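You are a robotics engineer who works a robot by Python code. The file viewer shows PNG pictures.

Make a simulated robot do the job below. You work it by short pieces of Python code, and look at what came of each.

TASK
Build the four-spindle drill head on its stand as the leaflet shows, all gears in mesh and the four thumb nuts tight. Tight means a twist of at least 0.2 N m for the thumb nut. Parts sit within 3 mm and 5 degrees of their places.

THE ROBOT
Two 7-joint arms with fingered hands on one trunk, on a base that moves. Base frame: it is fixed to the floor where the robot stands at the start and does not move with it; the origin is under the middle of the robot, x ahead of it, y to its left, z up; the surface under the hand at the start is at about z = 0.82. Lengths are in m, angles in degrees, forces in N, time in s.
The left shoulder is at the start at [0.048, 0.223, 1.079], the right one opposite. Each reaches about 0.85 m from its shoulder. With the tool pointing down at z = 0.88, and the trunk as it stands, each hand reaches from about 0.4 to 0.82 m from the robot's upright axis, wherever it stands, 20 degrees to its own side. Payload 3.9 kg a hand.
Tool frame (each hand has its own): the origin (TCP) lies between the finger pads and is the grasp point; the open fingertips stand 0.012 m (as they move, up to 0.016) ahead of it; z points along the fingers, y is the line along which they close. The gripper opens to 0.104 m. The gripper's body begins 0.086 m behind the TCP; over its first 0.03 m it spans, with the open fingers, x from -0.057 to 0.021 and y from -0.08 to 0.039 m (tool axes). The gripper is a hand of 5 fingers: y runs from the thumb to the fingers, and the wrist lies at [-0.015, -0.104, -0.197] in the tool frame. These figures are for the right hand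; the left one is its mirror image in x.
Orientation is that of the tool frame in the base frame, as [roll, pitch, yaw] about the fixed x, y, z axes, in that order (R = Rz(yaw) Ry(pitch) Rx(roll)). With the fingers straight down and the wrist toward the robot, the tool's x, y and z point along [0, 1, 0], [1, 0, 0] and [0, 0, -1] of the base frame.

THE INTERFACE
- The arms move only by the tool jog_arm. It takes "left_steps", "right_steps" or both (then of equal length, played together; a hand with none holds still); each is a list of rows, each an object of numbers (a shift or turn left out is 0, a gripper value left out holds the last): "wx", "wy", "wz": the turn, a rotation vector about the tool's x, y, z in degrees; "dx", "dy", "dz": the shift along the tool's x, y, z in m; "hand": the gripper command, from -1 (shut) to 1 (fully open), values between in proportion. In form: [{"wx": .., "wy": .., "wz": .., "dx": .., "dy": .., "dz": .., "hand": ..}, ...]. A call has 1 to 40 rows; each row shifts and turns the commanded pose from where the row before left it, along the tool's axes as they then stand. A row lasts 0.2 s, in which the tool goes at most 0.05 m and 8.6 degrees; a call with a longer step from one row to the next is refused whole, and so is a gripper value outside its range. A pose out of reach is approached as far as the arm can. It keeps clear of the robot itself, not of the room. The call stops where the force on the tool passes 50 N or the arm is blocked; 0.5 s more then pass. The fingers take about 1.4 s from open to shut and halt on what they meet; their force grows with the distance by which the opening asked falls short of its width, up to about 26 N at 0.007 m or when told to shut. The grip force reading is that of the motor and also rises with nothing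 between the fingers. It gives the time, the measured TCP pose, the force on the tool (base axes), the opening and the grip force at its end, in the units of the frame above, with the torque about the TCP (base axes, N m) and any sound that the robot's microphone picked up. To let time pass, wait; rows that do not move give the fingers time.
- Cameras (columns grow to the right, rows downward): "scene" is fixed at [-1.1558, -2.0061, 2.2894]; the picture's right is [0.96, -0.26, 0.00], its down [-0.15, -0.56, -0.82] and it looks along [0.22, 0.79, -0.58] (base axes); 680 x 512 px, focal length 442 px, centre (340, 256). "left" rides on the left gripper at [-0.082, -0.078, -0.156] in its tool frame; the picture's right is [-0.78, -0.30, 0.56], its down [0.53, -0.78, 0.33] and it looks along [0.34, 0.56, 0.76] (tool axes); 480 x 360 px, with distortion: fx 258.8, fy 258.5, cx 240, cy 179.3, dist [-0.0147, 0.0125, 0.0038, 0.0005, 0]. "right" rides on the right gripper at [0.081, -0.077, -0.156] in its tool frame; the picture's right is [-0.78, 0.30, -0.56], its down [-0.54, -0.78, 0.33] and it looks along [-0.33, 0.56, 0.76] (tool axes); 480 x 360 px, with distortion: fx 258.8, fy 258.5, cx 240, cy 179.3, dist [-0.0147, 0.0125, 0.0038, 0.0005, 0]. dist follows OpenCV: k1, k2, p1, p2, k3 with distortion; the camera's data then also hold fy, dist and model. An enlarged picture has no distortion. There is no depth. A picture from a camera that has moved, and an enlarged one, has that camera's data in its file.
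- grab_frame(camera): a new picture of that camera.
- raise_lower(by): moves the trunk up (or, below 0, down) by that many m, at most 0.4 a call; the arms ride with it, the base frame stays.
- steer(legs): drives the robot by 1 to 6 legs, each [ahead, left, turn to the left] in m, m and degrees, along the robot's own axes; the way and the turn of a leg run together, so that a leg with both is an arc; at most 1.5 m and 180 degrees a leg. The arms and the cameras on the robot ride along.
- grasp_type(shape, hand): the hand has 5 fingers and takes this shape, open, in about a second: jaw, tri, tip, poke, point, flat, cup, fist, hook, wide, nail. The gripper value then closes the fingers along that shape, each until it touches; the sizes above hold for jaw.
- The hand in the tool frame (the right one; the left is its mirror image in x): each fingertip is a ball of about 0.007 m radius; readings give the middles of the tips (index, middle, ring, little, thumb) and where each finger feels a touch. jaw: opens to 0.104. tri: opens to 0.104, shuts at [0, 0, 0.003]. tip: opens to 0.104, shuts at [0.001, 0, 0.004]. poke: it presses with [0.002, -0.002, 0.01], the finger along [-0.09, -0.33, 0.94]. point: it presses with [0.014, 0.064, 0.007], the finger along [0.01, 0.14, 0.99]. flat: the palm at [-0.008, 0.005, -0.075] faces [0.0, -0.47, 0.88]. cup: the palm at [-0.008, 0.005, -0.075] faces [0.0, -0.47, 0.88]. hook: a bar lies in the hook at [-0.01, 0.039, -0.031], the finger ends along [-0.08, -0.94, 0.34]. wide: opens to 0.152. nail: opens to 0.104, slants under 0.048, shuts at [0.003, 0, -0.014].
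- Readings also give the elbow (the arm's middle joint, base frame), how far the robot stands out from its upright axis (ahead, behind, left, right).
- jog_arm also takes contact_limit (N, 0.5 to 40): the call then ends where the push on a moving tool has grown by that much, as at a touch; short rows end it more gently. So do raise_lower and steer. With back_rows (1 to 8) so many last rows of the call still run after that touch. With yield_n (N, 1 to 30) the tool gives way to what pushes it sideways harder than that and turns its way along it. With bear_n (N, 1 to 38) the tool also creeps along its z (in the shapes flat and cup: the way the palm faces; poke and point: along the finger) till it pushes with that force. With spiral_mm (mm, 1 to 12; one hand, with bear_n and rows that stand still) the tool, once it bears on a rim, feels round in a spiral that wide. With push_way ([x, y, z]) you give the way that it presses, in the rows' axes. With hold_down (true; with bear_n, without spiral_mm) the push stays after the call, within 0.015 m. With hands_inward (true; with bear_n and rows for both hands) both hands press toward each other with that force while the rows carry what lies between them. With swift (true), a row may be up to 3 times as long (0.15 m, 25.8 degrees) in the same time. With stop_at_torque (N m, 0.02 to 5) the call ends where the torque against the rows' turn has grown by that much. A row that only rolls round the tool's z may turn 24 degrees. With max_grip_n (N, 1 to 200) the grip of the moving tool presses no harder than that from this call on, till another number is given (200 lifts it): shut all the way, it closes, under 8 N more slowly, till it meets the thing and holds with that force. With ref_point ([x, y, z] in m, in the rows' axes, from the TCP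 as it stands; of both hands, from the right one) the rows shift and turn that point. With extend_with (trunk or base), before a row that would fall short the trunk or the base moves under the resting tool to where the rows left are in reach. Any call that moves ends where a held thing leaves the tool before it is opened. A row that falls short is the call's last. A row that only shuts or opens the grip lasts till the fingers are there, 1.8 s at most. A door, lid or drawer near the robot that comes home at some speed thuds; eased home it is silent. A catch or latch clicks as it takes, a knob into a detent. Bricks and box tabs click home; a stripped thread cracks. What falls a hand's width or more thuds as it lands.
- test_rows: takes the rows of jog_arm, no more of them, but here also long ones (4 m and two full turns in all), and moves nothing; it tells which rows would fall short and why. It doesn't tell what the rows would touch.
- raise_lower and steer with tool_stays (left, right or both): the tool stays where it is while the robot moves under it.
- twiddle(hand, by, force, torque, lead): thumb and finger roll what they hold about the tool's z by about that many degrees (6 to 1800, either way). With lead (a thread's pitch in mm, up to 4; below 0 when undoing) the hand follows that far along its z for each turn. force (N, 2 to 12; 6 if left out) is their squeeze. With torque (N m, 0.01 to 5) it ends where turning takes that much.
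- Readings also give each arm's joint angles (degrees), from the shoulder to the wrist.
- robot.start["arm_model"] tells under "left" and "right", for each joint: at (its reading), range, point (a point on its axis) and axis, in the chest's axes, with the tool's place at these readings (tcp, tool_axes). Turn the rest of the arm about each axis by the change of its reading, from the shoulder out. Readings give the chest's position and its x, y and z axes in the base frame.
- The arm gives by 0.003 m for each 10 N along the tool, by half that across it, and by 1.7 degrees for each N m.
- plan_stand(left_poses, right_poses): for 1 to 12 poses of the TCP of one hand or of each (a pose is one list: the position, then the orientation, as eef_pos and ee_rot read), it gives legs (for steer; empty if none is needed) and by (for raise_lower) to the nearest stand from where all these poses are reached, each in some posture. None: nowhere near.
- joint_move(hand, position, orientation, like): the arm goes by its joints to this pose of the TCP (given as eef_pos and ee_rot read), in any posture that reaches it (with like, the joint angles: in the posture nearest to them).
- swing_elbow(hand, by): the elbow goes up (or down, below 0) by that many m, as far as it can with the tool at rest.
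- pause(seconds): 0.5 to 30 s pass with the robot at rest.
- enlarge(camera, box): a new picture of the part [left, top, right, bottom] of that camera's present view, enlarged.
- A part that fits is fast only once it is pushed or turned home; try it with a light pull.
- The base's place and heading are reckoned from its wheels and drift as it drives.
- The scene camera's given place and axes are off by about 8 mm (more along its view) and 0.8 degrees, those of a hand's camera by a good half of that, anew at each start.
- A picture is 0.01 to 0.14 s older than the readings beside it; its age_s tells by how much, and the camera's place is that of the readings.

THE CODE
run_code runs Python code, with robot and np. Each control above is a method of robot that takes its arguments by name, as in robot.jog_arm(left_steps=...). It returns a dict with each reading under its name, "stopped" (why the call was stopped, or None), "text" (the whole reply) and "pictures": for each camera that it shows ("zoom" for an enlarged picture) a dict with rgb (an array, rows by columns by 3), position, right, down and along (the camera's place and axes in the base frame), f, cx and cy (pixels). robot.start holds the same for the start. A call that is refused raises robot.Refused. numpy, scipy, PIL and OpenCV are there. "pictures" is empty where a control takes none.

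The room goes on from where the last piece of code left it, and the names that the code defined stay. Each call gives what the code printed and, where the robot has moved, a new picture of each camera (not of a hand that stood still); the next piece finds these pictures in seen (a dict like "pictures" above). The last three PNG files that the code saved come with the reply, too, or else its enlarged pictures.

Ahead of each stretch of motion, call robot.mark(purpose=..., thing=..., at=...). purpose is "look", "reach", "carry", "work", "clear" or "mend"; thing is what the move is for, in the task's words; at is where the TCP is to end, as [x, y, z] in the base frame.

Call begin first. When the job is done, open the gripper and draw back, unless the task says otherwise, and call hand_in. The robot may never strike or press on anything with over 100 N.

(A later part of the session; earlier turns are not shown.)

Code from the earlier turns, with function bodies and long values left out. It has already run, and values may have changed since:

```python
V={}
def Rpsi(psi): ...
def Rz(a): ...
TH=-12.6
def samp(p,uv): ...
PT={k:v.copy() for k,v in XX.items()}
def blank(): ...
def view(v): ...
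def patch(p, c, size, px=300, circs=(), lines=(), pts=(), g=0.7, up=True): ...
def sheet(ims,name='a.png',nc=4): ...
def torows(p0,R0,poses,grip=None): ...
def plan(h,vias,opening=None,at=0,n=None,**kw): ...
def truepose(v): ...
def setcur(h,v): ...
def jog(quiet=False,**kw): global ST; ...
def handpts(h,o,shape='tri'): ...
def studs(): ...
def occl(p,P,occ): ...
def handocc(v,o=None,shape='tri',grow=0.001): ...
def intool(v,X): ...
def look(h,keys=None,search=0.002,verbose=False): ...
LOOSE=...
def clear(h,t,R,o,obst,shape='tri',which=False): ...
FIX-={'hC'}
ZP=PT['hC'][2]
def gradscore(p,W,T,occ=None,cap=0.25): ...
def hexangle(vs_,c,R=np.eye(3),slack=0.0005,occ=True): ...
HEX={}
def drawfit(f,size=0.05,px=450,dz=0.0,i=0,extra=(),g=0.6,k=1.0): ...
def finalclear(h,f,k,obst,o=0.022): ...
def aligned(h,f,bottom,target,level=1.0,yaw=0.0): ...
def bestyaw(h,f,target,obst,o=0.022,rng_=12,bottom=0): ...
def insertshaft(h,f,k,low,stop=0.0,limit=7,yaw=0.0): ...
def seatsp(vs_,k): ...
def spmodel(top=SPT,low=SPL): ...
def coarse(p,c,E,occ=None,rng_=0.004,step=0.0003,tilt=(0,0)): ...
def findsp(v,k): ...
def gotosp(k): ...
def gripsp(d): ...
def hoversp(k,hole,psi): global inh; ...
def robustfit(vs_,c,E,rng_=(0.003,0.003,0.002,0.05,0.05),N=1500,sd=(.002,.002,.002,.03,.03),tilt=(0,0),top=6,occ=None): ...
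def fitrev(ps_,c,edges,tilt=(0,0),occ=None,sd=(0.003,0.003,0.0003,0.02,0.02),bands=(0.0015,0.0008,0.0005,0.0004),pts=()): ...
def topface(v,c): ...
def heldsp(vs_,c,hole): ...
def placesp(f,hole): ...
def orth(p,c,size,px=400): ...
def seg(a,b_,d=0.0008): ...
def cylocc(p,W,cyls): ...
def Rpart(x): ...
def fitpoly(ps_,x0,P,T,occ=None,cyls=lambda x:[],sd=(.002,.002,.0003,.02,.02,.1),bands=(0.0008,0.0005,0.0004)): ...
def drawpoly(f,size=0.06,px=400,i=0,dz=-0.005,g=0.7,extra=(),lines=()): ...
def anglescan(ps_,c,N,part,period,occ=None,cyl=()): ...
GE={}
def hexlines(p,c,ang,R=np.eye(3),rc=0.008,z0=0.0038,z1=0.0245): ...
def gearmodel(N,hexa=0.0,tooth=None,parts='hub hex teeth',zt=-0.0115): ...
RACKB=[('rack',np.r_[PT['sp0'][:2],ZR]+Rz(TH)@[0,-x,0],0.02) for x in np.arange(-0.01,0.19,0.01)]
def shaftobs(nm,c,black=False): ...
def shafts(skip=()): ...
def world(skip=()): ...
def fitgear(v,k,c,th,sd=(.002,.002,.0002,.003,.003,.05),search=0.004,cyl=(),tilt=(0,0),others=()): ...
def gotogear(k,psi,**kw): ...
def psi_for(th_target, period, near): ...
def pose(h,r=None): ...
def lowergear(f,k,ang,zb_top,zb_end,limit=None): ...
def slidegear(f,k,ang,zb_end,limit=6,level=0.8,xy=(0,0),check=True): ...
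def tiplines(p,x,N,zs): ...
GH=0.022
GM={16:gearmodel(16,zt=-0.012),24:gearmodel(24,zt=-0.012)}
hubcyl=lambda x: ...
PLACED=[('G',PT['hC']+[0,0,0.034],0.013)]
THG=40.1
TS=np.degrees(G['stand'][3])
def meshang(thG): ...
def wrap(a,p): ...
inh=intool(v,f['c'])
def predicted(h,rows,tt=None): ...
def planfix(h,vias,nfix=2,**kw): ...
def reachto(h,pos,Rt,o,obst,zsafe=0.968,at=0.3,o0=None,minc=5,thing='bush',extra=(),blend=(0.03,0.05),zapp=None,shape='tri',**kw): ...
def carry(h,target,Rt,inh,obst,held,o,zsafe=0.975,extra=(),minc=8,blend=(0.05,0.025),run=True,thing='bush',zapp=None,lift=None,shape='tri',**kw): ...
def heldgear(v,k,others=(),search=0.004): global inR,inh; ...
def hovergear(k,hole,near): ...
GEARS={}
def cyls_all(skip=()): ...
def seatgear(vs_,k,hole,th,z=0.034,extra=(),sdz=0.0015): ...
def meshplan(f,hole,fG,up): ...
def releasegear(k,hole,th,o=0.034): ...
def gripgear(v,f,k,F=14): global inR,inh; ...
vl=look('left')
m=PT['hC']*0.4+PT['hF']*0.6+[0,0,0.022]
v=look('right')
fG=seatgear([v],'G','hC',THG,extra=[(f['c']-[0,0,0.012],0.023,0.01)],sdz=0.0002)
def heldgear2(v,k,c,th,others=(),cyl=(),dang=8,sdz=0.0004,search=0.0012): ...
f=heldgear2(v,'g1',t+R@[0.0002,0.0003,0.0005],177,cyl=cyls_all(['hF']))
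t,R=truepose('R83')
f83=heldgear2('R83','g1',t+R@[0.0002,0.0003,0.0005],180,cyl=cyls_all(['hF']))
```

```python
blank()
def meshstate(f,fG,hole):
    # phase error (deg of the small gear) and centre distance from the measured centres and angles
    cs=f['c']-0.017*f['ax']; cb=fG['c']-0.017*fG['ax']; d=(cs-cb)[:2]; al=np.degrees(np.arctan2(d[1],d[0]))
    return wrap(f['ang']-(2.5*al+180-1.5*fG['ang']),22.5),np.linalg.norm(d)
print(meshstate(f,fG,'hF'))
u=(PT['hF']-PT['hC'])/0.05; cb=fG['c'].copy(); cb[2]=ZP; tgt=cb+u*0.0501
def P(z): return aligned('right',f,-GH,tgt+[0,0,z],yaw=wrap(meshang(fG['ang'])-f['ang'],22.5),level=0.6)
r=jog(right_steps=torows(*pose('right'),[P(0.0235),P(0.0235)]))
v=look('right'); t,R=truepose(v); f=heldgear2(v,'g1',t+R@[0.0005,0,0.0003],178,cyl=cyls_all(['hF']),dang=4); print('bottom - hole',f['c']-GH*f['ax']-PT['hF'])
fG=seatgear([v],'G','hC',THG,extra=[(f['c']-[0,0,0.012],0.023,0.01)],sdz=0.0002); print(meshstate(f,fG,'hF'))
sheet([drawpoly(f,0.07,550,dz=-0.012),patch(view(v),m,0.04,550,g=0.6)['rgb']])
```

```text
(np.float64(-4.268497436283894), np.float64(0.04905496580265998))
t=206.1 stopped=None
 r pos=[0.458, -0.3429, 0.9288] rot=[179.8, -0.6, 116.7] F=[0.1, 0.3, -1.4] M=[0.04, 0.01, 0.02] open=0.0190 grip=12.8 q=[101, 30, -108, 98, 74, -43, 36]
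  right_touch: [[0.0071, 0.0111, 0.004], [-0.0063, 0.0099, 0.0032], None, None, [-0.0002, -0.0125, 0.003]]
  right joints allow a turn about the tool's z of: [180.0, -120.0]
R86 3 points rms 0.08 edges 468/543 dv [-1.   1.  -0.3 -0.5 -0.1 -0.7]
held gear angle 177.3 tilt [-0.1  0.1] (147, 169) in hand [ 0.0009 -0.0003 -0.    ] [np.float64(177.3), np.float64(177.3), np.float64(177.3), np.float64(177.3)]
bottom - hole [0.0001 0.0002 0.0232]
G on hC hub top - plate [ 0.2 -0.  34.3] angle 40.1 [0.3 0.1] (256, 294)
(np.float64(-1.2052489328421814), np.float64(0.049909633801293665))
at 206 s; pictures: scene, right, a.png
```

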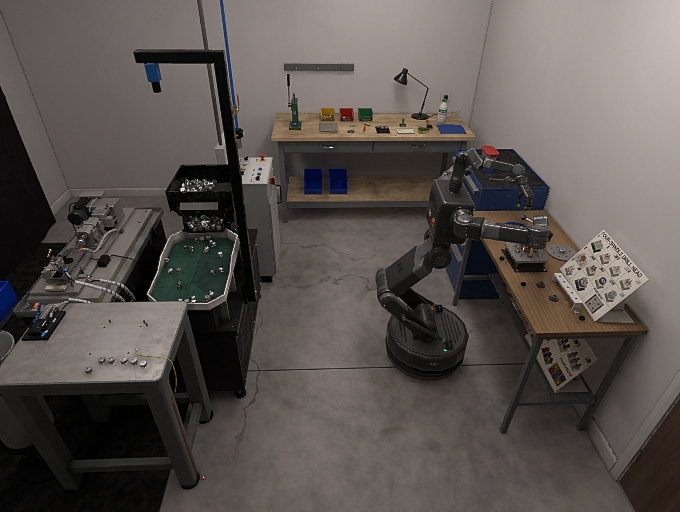

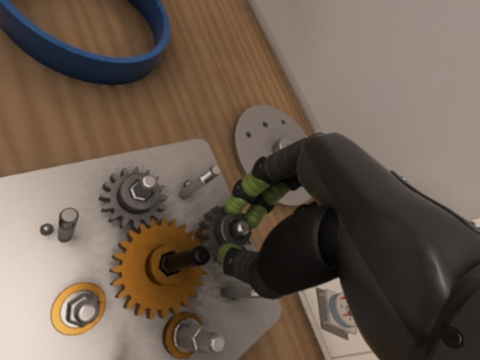

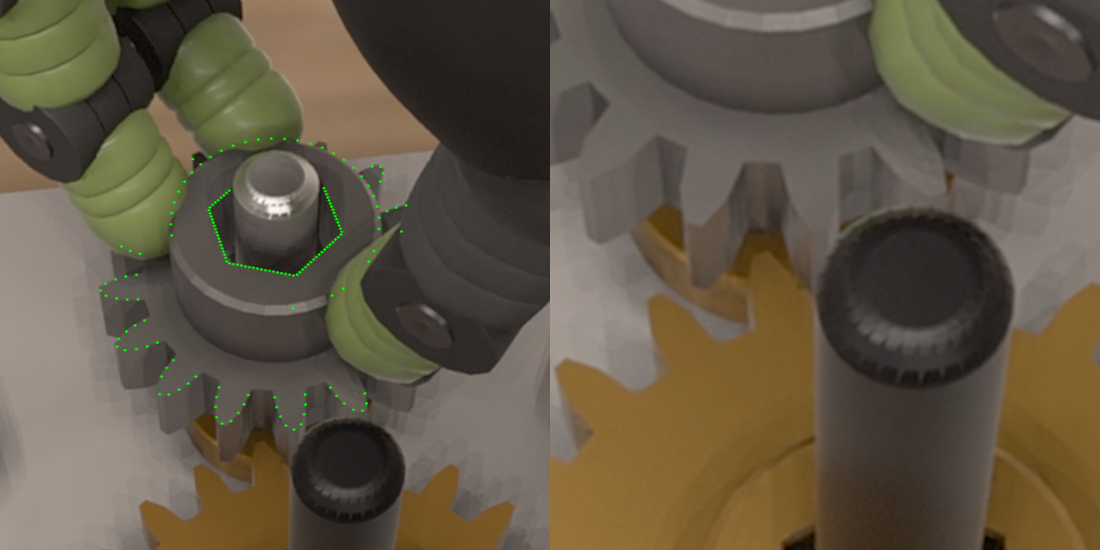

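```python
blank()
import inspect
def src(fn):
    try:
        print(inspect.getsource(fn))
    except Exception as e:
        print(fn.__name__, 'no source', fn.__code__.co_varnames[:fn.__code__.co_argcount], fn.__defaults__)
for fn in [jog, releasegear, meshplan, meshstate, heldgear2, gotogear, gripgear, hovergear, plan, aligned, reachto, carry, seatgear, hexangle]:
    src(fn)
print(pose('right'))
print(f['c'], f.get('th'), fG.keys())
```

```text
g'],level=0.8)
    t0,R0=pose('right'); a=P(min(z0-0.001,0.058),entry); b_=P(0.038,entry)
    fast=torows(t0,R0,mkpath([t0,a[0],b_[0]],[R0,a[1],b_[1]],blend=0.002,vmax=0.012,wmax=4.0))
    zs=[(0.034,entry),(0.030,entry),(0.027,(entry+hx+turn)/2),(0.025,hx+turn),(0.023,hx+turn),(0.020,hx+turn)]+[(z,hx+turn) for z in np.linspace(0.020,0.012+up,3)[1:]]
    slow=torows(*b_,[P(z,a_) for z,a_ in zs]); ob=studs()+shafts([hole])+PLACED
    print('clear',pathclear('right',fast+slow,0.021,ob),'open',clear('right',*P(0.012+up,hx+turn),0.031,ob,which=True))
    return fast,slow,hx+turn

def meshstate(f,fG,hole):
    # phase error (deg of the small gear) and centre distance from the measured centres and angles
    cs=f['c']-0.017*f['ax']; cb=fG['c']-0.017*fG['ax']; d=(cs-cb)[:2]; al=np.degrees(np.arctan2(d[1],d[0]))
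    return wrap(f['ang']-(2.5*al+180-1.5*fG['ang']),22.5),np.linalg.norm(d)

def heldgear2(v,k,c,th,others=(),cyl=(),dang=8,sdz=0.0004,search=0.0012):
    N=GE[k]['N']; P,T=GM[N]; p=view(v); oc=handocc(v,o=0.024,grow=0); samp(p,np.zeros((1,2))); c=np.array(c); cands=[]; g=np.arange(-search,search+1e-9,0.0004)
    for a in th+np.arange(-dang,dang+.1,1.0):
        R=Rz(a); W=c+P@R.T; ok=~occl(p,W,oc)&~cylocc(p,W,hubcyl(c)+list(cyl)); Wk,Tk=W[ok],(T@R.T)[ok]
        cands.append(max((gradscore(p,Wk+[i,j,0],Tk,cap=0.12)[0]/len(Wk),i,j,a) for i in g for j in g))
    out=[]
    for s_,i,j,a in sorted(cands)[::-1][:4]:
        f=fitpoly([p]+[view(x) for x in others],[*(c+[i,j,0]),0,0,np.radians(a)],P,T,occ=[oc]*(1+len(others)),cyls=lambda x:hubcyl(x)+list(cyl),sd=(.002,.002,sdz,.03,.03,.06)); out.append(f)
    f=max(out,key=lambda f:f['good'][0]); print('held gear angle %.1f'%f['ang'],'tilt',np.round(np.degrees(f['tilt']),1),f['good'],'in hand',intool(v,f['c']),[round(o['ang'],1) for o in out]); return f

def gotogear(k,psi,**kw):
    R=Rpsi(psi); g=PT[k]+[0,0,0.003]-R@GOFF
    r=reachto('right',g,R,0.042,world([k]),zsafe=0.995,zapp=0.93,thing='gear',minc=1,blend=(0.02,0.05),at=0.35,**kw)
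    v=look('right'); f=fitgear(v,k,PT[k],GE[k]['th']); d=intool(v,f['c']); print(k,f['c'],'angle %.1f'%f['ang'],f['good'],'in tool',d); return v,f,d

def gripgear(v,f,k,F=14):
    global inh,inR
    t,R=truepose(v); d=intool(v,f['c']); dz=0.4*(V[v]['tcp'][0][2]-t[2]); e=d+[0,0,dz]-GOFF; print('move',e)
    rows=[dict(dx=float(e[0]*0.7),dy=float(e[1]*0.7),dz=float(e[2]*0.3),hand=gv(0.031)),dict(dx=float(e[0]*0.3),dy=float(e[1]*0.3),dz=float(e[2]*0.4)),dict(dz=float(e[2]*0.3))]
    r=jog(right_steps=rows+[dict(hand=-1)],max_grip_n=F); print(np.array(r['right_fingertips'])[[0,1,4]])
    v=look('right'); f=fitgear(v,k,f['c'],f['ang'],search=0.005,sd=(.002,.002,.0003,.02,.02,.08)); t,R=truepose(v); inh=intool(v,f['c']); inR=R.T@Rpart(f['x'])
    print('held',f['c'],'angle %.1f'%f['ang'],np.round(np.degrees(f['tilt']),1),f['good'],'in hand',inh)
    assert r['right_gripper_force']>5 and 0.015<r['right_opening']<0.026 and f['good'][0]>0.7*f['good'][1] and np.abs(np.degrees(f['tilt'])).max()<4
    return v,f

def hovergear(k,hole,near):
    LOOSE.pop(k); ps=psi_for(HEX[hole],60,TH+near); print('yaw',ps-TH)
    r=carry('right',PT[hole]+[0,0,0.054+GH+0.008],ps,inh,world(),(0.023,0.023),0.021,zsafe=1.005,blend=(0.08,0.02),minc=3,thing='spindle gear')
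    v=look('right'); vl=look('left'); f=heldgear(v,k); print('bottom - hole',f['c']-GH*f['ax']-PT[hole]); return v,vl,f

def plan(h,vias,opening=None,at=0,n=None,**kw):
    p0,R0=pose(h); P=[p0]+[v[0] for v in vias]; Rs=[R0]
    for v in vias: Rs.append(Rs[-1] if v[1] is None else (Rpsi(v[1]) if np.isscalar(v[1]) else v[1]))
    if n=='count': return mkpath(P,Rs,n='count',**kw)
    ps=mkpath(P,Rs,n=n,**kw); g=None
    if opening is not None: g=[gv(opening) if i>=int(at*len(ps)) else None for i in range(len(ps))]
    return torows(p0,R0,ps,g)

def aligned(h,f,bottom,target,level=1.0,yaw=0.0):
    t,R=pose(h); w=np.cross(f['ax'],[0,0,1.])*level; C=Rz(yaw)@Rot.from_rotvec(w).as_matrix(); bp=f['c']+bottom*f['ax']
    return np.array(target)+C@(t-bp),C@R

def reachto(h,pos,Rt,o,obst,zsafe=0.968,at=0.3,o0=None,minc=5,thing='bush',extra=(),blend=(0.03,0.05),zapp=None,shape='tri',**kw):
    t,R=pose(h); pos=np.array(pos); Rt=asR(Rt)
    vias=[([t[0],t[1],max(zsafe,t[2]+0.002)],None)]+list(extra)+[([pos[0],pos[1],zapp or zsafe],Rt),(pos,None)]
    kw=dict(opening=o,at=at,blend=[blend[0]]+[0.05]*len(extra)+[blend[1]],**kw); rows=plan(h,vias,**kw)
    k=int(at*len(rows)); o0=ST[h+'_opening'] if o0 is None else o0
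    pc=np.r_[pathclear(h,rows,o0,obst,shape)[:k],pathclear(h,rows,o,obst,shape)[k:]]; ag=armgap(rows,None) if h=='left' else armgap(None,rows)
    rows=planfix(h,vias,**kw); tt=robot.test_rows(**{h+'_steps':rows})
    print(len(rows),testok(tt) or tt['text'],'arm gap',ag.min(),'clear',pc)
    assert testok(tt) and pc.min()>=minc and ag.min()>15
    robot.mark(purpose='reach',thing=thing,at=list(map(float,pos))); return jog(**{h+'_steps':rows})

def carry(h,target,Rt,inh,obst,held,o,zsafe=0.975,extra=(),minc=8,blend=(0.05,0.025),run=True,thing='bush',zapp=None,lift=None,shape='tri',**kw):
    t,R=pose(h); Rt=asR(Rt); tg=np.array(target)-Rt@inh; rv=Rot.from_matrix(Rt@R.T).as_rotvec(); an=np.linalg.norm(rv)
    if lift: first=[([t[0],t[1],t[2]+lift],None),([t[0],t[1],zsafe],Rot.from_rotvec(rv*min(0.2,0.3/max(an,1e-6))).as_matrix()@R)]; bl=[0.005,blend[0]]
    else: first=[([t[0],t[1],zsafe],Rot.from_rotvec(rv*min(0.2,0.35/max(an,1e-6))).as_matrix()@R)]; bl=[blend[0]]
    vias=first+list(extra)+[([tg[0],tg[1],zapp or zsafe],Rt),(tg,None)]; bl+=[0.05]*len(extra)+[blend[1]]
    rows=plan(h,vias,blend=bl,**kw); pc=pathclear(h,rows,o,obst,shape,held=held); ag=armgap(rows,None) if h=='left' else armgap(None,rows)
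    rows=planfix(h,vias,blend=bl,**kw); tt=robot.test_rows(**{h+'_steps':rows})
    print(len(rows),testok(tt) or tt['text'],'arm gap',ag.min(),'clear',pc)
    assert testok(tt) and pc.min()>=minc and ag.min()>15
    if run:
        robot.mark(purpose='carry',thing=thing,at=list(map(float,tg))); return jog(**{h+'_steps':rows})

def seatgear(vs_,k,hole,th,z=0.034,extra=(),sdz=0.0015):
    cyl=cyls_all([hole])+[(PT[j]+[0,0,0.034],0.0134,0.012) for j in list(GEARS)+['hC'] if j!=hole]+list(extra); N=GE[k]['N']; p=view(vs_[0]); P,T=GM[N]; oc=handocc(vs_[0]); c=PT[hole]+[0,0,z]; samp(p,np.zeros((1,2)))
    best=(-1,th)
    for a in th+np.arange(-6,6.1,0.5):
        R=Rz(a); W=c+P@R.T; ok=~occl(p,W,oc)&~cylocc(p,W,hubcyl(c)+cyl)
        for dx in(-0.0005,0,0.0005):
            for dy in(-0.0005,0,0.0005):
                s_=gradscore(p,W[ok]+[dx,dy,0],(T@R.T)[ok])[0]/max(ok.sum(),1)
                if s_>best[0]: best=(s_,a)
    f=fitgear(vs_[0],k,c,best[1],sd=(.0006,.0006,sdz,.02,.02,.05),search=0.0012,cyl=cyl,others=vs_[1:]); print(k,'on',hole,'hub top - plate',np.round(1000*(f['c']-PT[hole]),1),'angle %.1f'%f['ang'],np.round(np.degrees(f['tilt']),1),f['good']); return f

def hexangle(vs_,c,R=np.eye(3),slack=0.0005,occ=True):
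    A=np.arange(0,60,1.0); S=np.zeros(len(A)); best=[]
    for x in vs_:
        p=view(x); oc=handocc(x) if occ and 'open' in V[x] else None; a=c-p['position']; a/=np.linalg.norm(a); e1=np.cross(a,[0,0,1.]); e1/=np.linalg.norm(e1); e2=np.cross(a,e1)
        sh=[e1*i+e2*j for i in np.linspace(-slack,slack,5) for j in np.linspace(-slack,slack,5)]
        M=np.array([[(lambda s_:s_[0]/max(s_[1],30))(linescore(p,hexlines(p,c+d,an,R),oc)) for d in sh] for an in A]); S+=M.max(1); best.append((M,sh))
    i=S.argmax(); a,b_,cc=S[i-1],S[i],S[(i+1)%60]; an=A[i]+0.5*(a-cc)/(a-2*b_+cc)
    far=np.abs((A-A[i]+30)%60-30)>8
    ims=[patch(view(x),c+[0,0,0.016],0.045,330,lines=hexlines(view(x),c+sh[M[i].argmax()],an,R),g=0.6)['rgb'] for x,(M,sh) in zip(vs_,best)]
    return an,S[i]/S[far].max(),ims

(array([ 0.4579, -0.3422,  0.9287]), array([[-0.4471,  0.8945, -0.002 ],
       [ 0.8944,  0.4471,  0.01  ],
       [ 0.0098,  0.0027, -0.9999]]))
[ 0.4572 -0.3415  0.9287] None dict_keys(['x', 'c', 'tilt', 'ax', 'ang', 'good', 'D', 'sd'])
at 206 s; pictures: a.png
```

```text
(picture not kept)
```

```python
blank()
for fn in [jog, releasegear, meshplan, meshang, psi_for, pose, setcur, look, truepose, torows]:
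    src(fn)
print(f['ang'],fG['ang'],meshstate(f,fG,'hF'), f['c']-PT['hF'], fG['c']-PT['hC'], HEX, GEARS)
```

```text
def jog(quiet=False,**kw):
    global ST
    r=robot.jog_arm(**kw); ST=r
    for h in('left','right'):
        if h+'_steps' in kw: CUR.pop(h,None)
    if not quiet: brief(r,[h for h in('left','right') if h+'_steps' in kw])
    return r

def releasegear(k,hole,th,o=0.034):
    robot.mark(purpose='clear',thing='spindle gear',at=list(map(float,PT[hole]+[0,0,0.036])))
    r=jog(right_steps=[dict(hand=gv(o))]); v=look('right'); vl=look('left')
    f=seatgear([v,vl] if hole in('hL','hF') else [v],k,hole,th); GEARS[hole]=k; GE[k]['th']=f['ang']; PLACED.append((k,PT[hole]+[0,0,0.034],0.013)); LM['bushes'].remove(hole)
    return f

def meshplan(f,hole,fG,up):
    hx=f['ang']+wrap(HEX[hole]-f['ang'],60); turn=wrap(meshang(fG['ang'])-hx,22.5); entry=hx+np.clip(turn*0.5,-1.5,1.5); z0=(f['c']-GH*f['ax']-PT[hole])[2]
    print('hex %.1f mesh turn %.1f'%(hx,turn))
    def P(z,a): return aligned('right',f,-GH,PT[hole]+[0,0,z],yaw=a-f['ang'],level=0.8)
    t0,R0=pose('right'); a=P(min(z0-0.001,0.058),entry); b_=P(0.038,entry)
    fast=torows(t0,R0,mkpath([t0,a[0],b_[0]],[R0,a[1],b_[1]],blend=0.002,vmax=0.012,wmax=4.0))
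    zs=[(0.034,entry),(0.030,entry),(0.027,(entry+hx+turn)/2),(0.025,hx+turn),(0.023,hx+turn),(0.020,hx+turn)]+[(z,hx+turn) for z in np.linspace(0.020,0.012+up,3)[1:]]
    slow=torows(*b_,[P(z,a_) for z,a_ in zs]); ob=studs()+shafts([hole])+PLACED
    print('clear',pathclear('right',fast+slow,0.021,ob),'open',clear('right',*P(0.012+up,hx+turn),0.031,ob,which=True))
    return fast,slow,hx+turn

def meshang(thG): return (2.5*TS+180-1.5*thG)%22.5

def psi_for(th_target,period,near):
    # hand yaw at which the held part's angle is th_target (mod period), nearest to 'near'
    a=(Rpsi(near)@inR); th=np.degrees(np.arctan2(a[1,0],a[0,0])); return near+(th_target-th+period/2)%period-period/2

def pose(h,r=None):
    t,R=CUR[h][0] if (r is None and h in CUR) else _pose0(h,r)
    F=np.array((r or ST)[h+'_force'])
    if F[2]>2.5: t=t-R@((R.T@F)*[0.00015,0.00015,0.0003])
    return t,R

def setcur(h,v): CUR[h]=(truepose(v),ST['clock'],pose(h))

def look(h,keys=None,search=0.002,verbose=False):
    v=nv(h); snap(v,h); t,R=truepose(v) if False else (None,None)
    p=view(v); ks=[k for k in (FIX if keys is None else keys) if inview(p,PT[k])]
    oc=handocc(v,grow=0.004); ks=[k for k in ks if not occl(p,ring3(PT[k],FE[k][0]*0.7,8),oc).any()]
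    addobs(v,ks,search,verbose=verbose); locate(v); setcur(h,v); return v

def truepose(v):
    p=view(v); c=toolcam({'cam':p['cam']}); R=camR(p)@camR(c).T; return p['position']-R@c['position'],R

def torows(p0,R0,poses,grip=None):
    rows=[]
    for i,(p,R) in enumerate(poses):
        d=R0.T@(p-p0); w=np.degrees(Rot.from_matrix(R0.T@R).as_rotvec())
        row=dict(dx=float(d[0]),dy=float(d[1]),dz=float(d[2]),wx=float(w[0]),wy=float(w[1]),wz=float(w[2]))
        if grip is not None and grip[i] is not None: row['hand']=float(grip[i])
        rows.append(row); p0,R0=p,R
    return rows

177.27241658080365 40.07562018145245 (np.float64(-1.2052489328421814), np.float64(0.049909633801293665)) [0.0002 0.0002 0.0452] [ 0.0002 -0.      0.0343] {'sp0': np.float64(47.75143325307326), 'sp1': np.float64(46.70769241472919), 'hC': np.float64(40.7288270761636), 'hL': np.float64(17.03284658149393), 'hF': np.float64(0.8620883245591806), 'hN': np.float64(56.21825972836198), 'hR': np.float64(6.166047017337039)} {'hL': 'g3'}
at 206 s; pictures: a.png
```

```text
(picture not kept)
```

```python
blank()
robot.mark(purpose='carry',thing='spindle gear',at=list(map(float,PT['hF']+[0,0,0.035])))
rows=[dict(wz=-1.0,dz=0.0003),dict(dz=0.0015),dict(dz=0.002),dict(dz=0.003),dict(dz=0.003)]
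r=jog(right_steps=rows,contact_limit=5)
v=look('right')
f=heldgear2(v,'g1',truepose(v)[0]+truepose(v)[1]@inh,f['ang']+1,cyl=cyls_all(['hF']),dang=4)
print('bottom',(f['c']-GH*f['ax']-PT['hF']))
sheet([patch(view(v),f['c'],0.09,700,g=0.7)['rgb']],'a.png',1)
```

```text
t=207.6 stopped=None
 r pos=[0.4581, -0.3416, 0.9196] rot=[179.9, -0.6, 117.6] F=[0.3, -0.1, -0.8] M=[0.0, -0.02, -0.03] open=0.0190 grip=13.1 q=[100, 30, -108, 98, 74, -42, 34]
  right_touch: [[0.0067, 0.0111, 0.0038], [-0.0057, 0.0105, 0.004], None, None, [0.0, -0.0127, 0.0031]]
  right joints allow a turn about the tool's z of: [180.0, -120.0]
R87 3 points rms 0.06 edges 452/542 dv [-0.4  2.   0.2 -0.4  2.1 -0.4]
held gear angle 178.1 tilt [-0.7 -0.5] (114, 145) in hand [0.0007 0.0001 0.001 ] [np.float64(178.5), np.float64(178.1), np.float64(178.1), np.float64(180.1)]
bottom [0.0009 0.0006 0.0125]
at 208 s; pictures: scene, right, a.png
```

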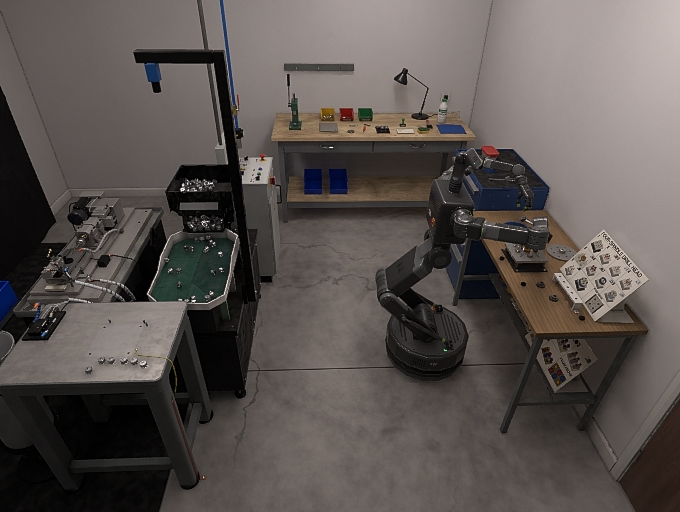

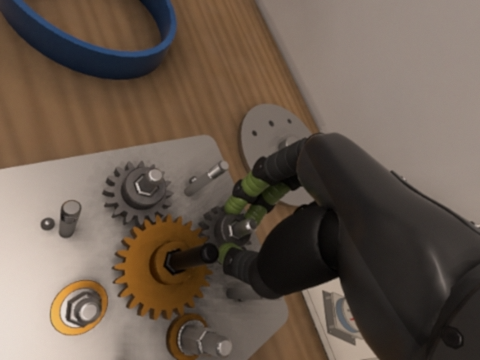

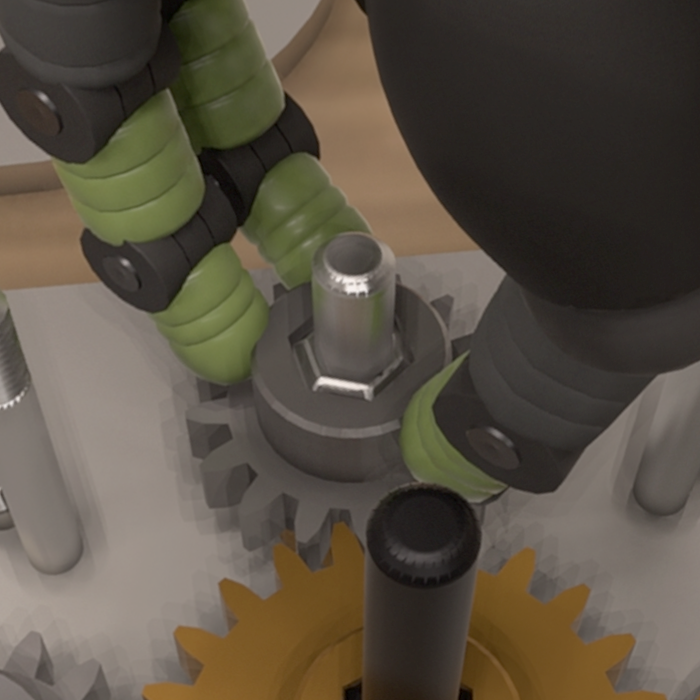

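```python
blank()
fs=releasegear('g1','hF',f['ang'])
vR=[k for k in V if k.startswith('R')][-1]; vL=[k for k in V if k.startswith('L')][-1]
print(vR,vL)
sheet([patch(view(vR),PT['hC']+[0,0,0.02],0.2,700,g=0.7)['rgb'],patch(view(vL),PT['hC']+[0,0,0.02],0.2,700,g=0.7)['rgb']],'a.png',2)
```

```text
t=209.1 stopped=None
 r pos=[0.4582, -0.3417, 0.9195] rot=[179.9, -0.7, 117.5] F=[0.9, -0.1, 0.5] M=[0.02, -0.03, -0.02] open=0.0332 grip=0.1 q=[100, 30, -108, 98, 74, -42, 34]
  left_mean force: [-0.09, 0.23, -0.09]
  right_mean force: [-0.06, -0.11, -0.46]
  right joints allow a turn about the tool's z of: [180.0, -120.0]
R88 3 points rms 0.06 edges 444/539 dv [-0.5  1.9  0.3 -0.3  1.9 -0.4]
L89 7 points rms 0.08 edges 415/469 dv [-0.  -0.   0.  -0.2  0.9 -0.7]
g1 on hF hub top - plate [ 0.2  0.7 34.2] angle 179.0 [-0.2 -0.3] (228, 297)
R88 L89
at 209 s; pictures: scene, right, a.png
```

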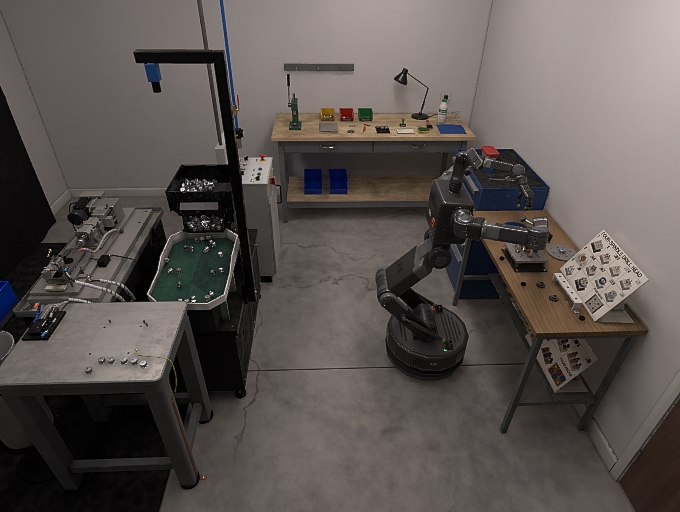

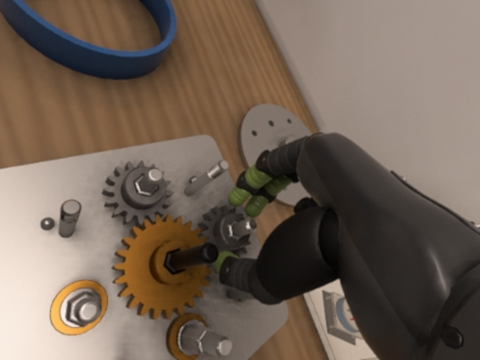

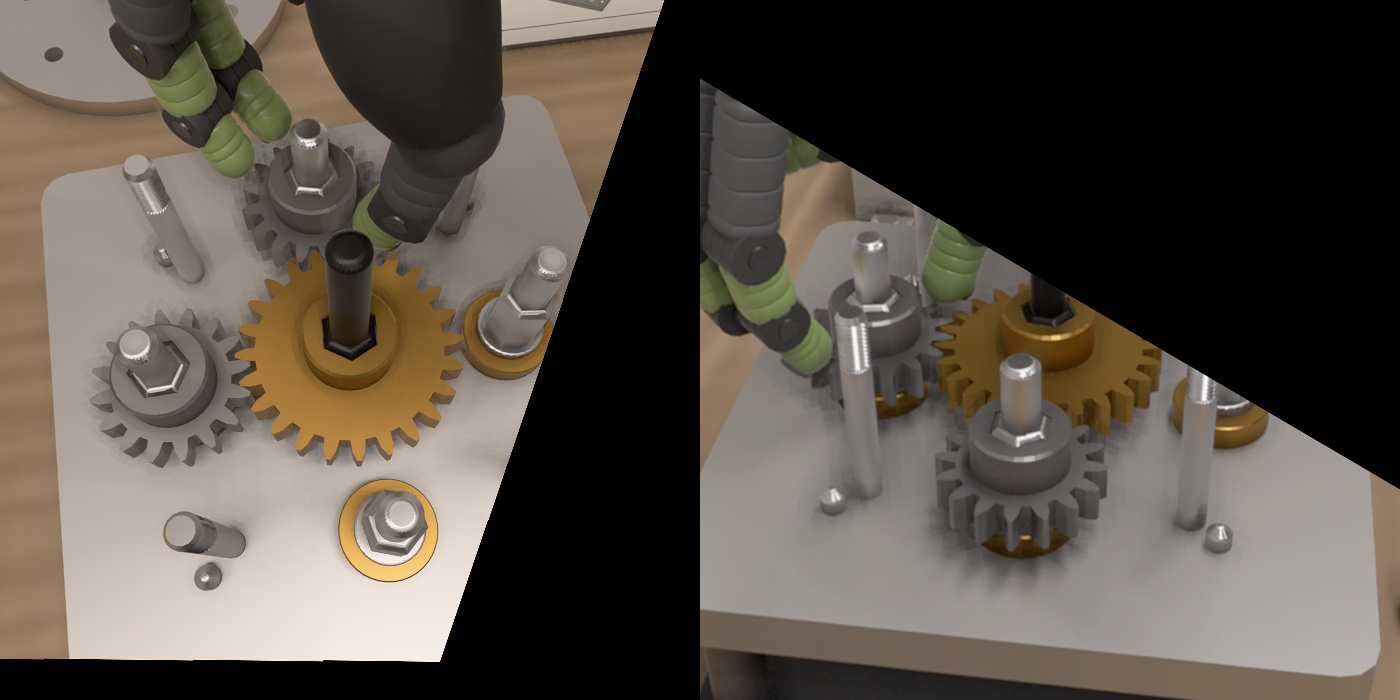

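```python
blank()
fG=seatgear([vR],'G','hC',THG); THG=fG['ang']
ims=[]
for hole in('hN','hR'):
    for vs_ in ([vR],['R86'],['R87'],[vR,vL]):
        try:
            an,q,im=hexangle(vs_,PT[hole]+[0,0,0.0]+[0,0,0.0],occ=True); print(hole,vs_,round(an,1),round(q,2))
        except Exception as e: print(e)
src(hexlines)
print(meshang(THG),TS)
```

```text
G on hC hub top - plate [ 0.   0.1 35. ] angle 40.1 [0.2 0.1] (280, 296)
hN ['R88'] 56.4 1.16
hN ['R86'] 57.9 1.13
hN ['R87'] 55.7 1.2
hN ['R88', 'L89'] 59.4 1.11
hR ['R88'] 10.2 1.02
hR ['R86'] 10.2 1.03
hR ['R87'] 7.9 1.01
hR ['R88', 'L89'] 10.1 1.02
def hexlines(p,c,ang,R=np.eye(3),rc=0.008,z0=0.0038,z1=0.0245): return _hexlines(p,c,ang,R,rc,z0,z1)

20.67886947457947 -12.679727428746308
at 209 s; pictures: a.png
```

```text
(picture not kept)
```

```python
blank()
ims=[]
for hole in('hN','hR'):
    for vs_ in ([vR],['R86'],['R87'],[vR,vL]):
        try:
            an,q,im=hexangle(vs_,PT[hole]+[0,0,0.010],occ=True); print(hole,vs_,round(an,1),round(q,2))
            if len(vs_)==2: ims+=im
        except Exception as e: print(e)
sheet(ims,'a.png',4)
```

```text
hN ['R88'] 55.9 1.14
hN ['R86'] 52.1 1.03
hN ['R87'] 52.3 1.05
hN ['R88', 'L89'] 52.4 1.06
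hR ['R88'] 7.6 1.1
hR ['R86'] 6.7 1.1
hR ['R87'] 1.9 1.03
hR ['R88', 'L89'] 7.6 1.1
at 209 s; pictures: a.png
```

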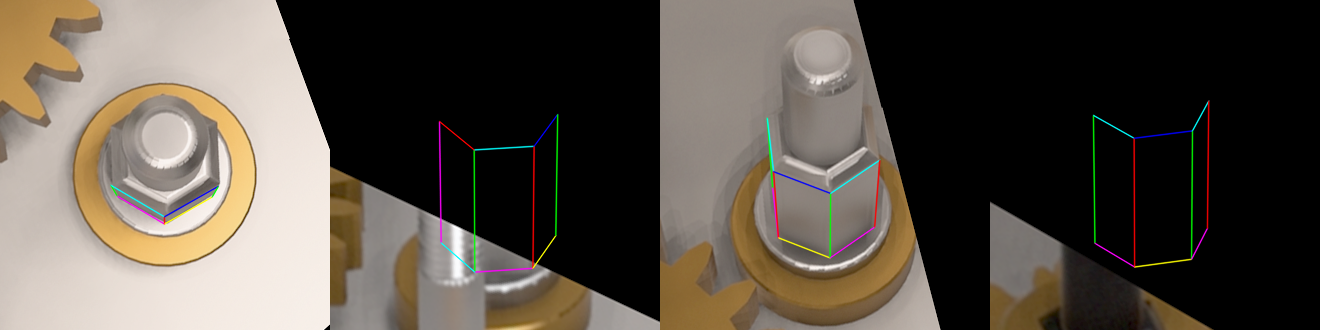

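```python
blank()
HEX['hN']=55.0; HEX['hR']=5.5
print(PT['g2'],GE['g2'],PT['g0'],GE['g0'])
v,f,d=gotogear('g2',TH+41.7)
sheet([patch(view(v),f['c'],0.10,600,g=0.7)['rgb']],'a.png',1)
```

```text
[ 0.3587 -0.6651  0.8414] {'N': 16, 'hex': np.float64(1.9007535546078067), 'tooth': np.float64(13.190603451880746), 'th': 1.9} [ 0.3612 -0.5553  0.841 ] {'N': 16, 'hex': np.float64(39.53846847447108), 'tooth': np.float64(20.421445755749936), 'th': 99.3}
drift [ 1.9  0.3 -0.8]
15 True arm gap 223 clear [ 3  7 15 30 29 29 49 76 66 60 52 29 14  9  8]
t=212.7 stopped=None
 r pos=[0.3575, -0.6679, 0.8453] rot=[179.4, -0.1, 119.3] F=[-3.3, 2.0, 0.7] M=[-0.01, -0.19, 0.1] open=0.0410 grip=0.1 q=[86, 68, -102, 85, 115, -40, -43]
  right_touch: [None, [-0.0131, 0.0568, -0.0287], None, None, None]
  right joints allow a turn about the tool's z of: [10.0, -130.0]
R90 0 points rms 0.00 edges - dv [0. 0. 0. 0. 0. 0.]
g2 [ 0.3583 -0.6646  0.8416] angle 1.9 (214, 237) in tool [0.0014 0.0018 0.0039]
at 213 s; pictures: scene, right, a.png
```

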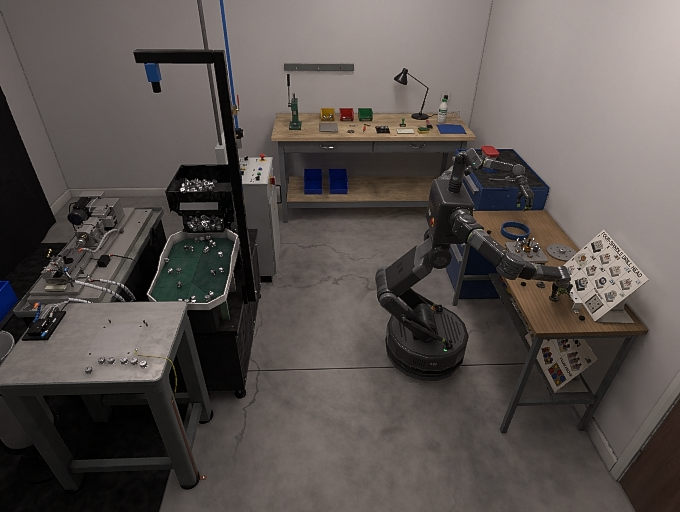

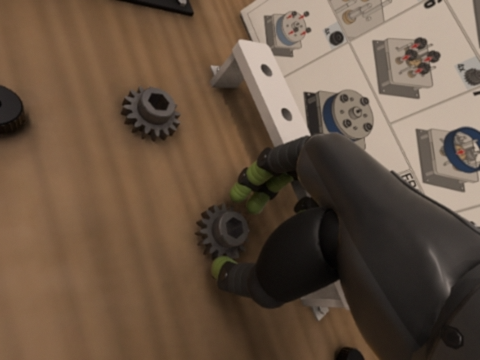

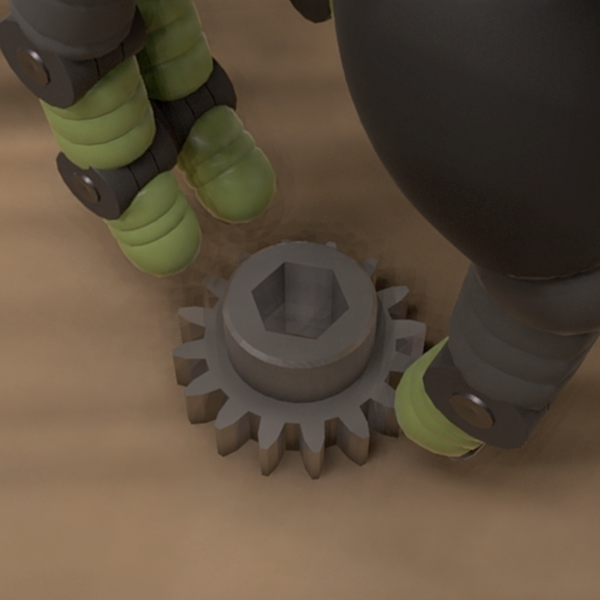

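```python
blank()
print(RACKB); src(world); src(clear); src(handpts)
t,R=truepose(v); X=t+R@[-0.0131,0.0568,-0.0287]; print(X)
print([k for k in PT])
print(FIX)
```

```text
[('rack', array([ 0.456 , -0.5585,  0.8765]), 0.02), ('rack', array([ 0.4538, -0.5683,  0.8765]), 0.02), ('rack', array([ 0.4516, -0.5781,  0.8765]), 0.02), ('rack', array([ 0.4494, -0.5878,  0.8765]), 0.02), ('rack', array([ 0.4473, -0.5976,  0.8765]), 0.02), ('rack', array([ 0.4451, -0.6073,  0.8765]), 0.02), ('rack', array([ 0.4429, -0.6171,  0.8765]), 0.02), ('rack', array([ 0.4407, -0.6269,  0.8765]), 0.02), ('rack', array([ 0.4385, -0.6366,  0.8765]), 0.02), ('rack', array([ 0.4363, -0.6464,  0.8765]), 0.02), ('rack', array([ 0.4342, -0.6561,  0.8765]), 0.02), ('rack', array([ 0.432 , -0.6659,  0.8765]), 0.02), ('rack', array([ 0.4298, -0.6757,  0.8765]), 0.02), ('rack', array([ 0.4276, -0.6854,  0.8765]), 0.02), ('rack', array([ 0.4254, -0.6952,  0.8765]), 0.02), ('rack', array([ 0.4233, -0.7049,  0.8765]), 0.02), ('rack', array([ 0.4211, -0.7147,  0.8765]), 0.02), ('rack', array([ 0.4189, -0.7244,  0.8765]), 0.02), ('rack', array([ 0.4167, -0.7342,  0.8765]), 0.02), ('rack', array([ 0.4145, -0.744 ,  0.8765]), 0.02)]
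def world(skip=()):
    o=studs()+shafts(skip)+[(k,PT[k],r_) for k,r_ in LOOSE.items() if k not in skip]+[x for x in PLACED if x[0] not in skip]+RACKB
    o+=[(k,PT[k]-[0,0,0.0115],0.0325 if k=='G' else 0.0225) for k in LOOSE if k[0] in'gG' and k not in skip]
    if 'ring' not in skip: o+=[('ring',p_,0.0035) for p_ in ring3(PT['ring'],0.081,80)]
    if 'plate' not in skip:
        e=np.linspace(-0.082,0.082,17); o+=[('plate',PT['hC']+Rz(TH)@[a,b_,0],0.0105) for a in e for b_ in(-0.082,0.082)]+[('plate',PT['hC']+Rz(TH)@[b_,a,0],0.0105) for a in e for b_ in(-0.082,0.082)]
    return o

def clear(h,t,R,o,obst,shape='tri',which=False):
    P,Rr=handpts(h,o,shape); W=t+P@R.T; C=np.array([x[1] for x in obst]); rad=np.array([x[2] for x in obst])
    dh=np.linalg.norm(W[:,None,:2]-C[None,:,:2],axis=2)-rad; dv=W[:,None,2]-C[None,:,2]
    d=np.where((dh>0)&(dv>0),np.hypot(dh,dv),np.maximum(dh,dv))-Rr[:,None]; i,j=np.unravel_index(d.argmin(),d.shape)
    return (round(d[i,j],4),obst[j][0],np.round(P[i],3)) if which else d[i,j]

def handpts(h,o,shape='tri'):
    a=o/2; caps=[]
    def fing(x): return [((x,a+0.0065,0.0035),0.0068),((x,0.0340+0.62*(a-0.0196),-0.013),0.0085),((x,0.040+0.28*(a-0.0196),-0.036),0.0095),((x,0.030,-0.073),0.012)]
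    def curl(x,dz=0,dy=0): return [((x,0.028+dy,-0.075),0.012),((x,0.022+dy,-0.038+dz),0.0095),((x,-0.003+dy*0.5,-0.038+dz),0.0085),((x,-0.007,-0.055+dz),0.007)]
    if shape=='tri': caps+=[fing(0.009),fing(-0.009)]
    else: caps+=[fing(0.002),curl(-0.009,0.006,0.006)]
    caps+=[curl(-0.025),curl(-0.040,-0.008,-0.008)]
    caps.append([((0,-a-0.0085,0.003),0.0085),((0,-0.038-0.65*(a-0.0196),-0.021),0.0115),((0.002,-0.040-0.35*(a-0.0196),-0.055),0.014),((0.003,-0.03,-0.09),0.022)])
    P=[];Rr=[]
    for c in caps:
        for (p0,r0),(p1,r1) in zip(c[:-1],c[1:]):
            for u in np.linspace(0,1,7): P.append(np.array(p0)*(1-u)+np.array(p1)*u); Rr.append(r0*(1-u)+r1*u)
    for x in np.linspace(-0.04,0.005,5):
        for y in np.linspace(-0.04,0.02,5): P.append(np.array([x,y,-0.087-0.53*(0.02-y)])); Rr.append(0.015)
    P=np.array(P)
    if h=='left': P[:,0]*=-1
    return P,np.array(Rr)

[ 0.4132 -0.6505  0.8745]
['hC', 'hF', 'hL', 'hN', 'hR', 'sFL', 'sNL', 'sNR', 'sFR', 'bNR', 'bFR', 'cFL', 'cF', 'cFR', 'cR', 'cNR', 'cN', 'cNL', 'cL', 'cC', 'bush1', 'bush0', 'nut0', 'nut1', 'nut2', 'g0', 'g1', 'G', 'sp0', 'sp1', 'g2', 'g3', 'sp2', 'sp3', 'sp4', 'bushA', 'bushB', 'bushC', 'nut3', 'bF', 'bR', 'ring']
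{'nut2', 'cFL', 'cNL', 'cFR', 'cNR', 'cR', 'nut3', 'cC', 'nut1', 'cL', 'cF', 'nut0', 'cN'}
at 213 s; pictures: a.png
```

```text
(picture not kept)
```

```python
blank()
_hp=inspect.getsource(handpts).replace("if shape=='tri': caps+=[fing(0.009),fing(-0.009)]","if shape=='tri': caps+=[fing(0.009),fing(-0.009),[((-0.009,0.0340+0.62*(a-0.0196),-0.013),0.0085),((-0.008,0.049+0.28*(a-0.0205),-0.031),0.0095),((-0.009,0.030,-0.073),0.012)]]")
exec(_hp)
robot.mark(purpose='reach',thing='spindle gear',at=list(map(float,f['c'])))
v,f=gripgear(v,f,'g2',13)
ps=psi_for(HEX['hN'],60,TH+36); print(ps-TH)
ob=studs()+shafts(['hN'])+PLACED
for rel in (32,35,38,41,45):
    for z in (0.012,0.016,0.02):
        R=Rpsi(TH+rel); t=PT['hN']+[0,0,z+GH]-R@inh
        print(rel,z,clear('right',t,R,0.021,ob,which=True),clear('right',t,R,0.031,ob,which=True))
```

```text
move [0.0014 0.0006 0.003 ]
t=215.4 stopped=None
 r pos=[0.3582, -0.6642, 0.8429] rot=[179.7, -0.2, 119.1] F=[0.7, -0.3, 0.5] M=[0.02, 0.02, 0.01] open=0.0220 grip=9.4 q=[85, 67, -103, 85, 114, -39, -42]
  right_touch: [[0.0066, 0.0142, 0.0034], [-0.0054, 0.0126, 0.0025], None, None, [0.0014, -0.0103, 0.0016]]
  right joints allow a turn about the tool's z of: [10.0, -130.0]
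[[ 0.0083  0.0192  0.0042]
 [-0.0094  0.0161  0.0031]
 [ 0.0001 -0.0161  0.0022]]
R91 0 points rms 0.00 edges - dv [0. 0. 0. 0. 0. 0.]
held [ 0.3611 -0.6639  0.8419] angle 1.7 [-0.3 -0.7] (135, 170) in hand [0.0009 0.0032 0.0012]
34.89671539169221
32 0.012 (np.float64(0.0027), 'hC', array([-0.008,  0.044, -0.038])) (np.float64(0.0025), 'hC', array([-0.008,  0.042, -0.045]))
32 0.016 (np.float64(0.0027), 'hC', array([-0.008,  0.044, -0.038])) (np.float64(0.0026), 'hC', array([-0.008,  0.045, -0.038]))
32 0.02 (np.float64(0.003), 'hC', array([-0.008,  0.044, -0.038])) (np.float64(0.0029), 'hC', array([-0.008,  0.045, -0.038]))
35 0.012 (np.float64(0.0046), 'hC', array([-0.008,  0.041, -0.045])) (np.float64(0.0044), 'hC', array([-0.008,  0.042, -0.045]))
35 0.016 (np.float64(0.0048), 'hC', array([-0.008,  0.044, -0.038])) (np.float64(0.0048), 'hC', array([-0.008,  0.045, -0.038]))
35 0.02 (np.float64(0.005), 'hC', array([-0.008,  0.044, -0.038])) (np.float64(0.005), 'hC', array([-0.008,  0.045, -0.038]))
38 0.012 (np.float64(0.0053), 'hC', array([-0.025,  0.023, -0.044])) (np.float64(0.0053), 'hC', array([-0.025,  0.023, -0.044]))
38 0.016 (np.float64(0.006), 'hC', array([-0.025,  0.023, -0.044])) (np.float64(0.006), 'hC', array([-0.025,  0.023, -0.044]))
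38 0.02 (np.float64(0.0069), 'hC', array([-0.025,  0.022, -0.038])) (np.float64(0.0068), 'hC', array([-0.009,  0.039, -0.036]))
41 0.012 (np.float64(0.0043), 'hC', array([-0.025,  0.023, -0.044])) (np.float64(0.0043), 'hC', array([-0.025,  0.023, -0.044]))
41 0.016 (np.float64(0.0051), 'hC', array([-0.025,  0.023, -0.044])) (np.float64(0.0051), 'hC', array([-0.025,  0.023, -0.044]))
41 0.02 (np.float64(0.0059), 'hC', array([-0.025,  0.022, -0.038])) (np.float64(0.0059), 'hC', array([-0.025,  0.022, -0.038]))
45 0.012 (np.float64(0.0033), 'hC', array([-0.025,  0.023, -0.044])) (np.float64(0.0033), 'hC', array([-0.025,  0.023, -0.044]))
45 0.016 (np.float64(0.0041), 'hC', array([-0.025,  0.023, -0.044])) (np.float64(0.0041), 'hC', array([-0.025,  0.023, -0.044]))
45 0.02 (np.float64(0.0048), 'hC', array([-0.025,  0.022, -0.038])) (np.float64(0.0048), 'hC', array([-0.025,  0.022, -0.038]))
at 215 s; pictures: scene, right, a.png
```

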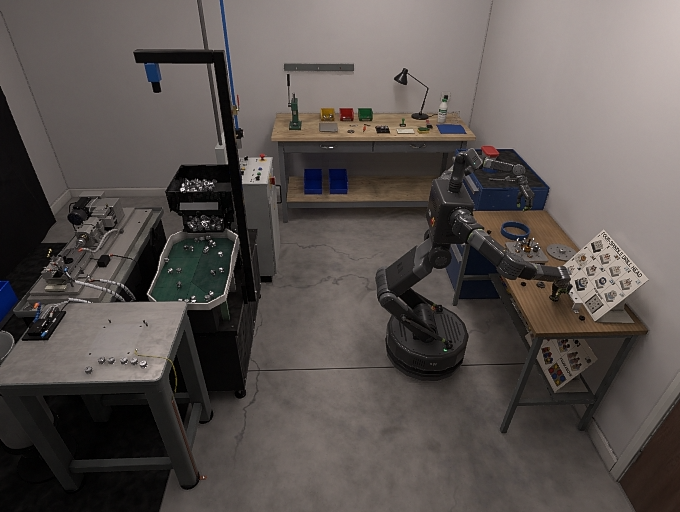

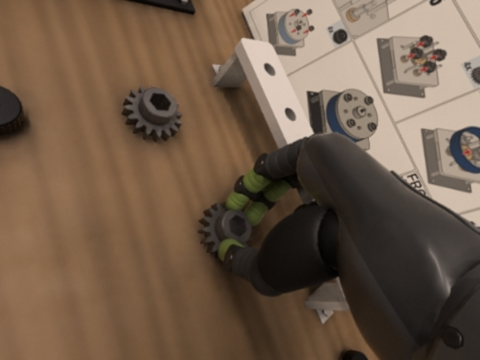

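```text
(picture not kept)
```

```python
blank()
print(clear('right',*pose('right'),0.021,RACKB,which=True))
LOOSE.pop('g2'); ps=psi_for(HEX['hN'],60,TH+36)+1.0
r=carry('right',PT['hN']+[0,0,0.054+GH+0.008],ps,inh,world(),(0.023,0.023),0.021,zsafe=1.005,blend=(0.08,0.02),minc=0,thing='spindle gear')
v=look('right'); vl=look('left'); f=heldgear(v,'g2'); print('bottom - hole',f['c']-GH*f['ax']-PT['hN'])
sheet([patch(view(v),f['c']-[0,0,0.02],0.14,700,g=0.7)['rgb'],patch(view(vl),PT['hC']+[0,0,0.04],0.2,700,g=0.7)['rgb']],'a.png',2)
```

```text
(np.float64(0.0022), 'rack', array([-0.008,  0.046, -0.031]))
drift [-2.2  0.6 -1.1]
16 True arm gap 247 clear [  2   5  19  31  58  89 109 116 114  82  54  39  34  26  15   8]
t=219.6 stopped=None
 r pos=[0.3565, -0.32, 0.967] rot=[-179.9, -0.1, 113.9] F=[-0.6, 0.2, -1.6] M=[0.01, 0.01, -0.03] open=0.0193 grip=13.0 q=[106, 37, -104, 122, 65, -55, 57]
  right_touch: [[0.0068, 0.0137, 0.0044], [-0.0065, 0.0125, 0.0035], None, None, [0.001, -0.0113, 0.0021]]
  right joints allow a turn about the tool's z of: [130.0, -210.0]
R92 4 points rms 0.09 edges 285/303 dv [-1.1  0.7 -0.6 -0.4  0.2 -0.8]
L93 7 points rms 0.09 edges 417/445 dv [ 0.4  0.4 -0.3  0.7 -0.3  0.4]
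held gear angle -3.9 tilt [0.5 1. ] (129, 136) in hand [0.0014 0.0023 0.0004] was [0.0009 0.0032 0.0012]
bottom - hole [-0.0017  0.0028  0.0616]
at 220 s; pictures: scene, right, a.png
```

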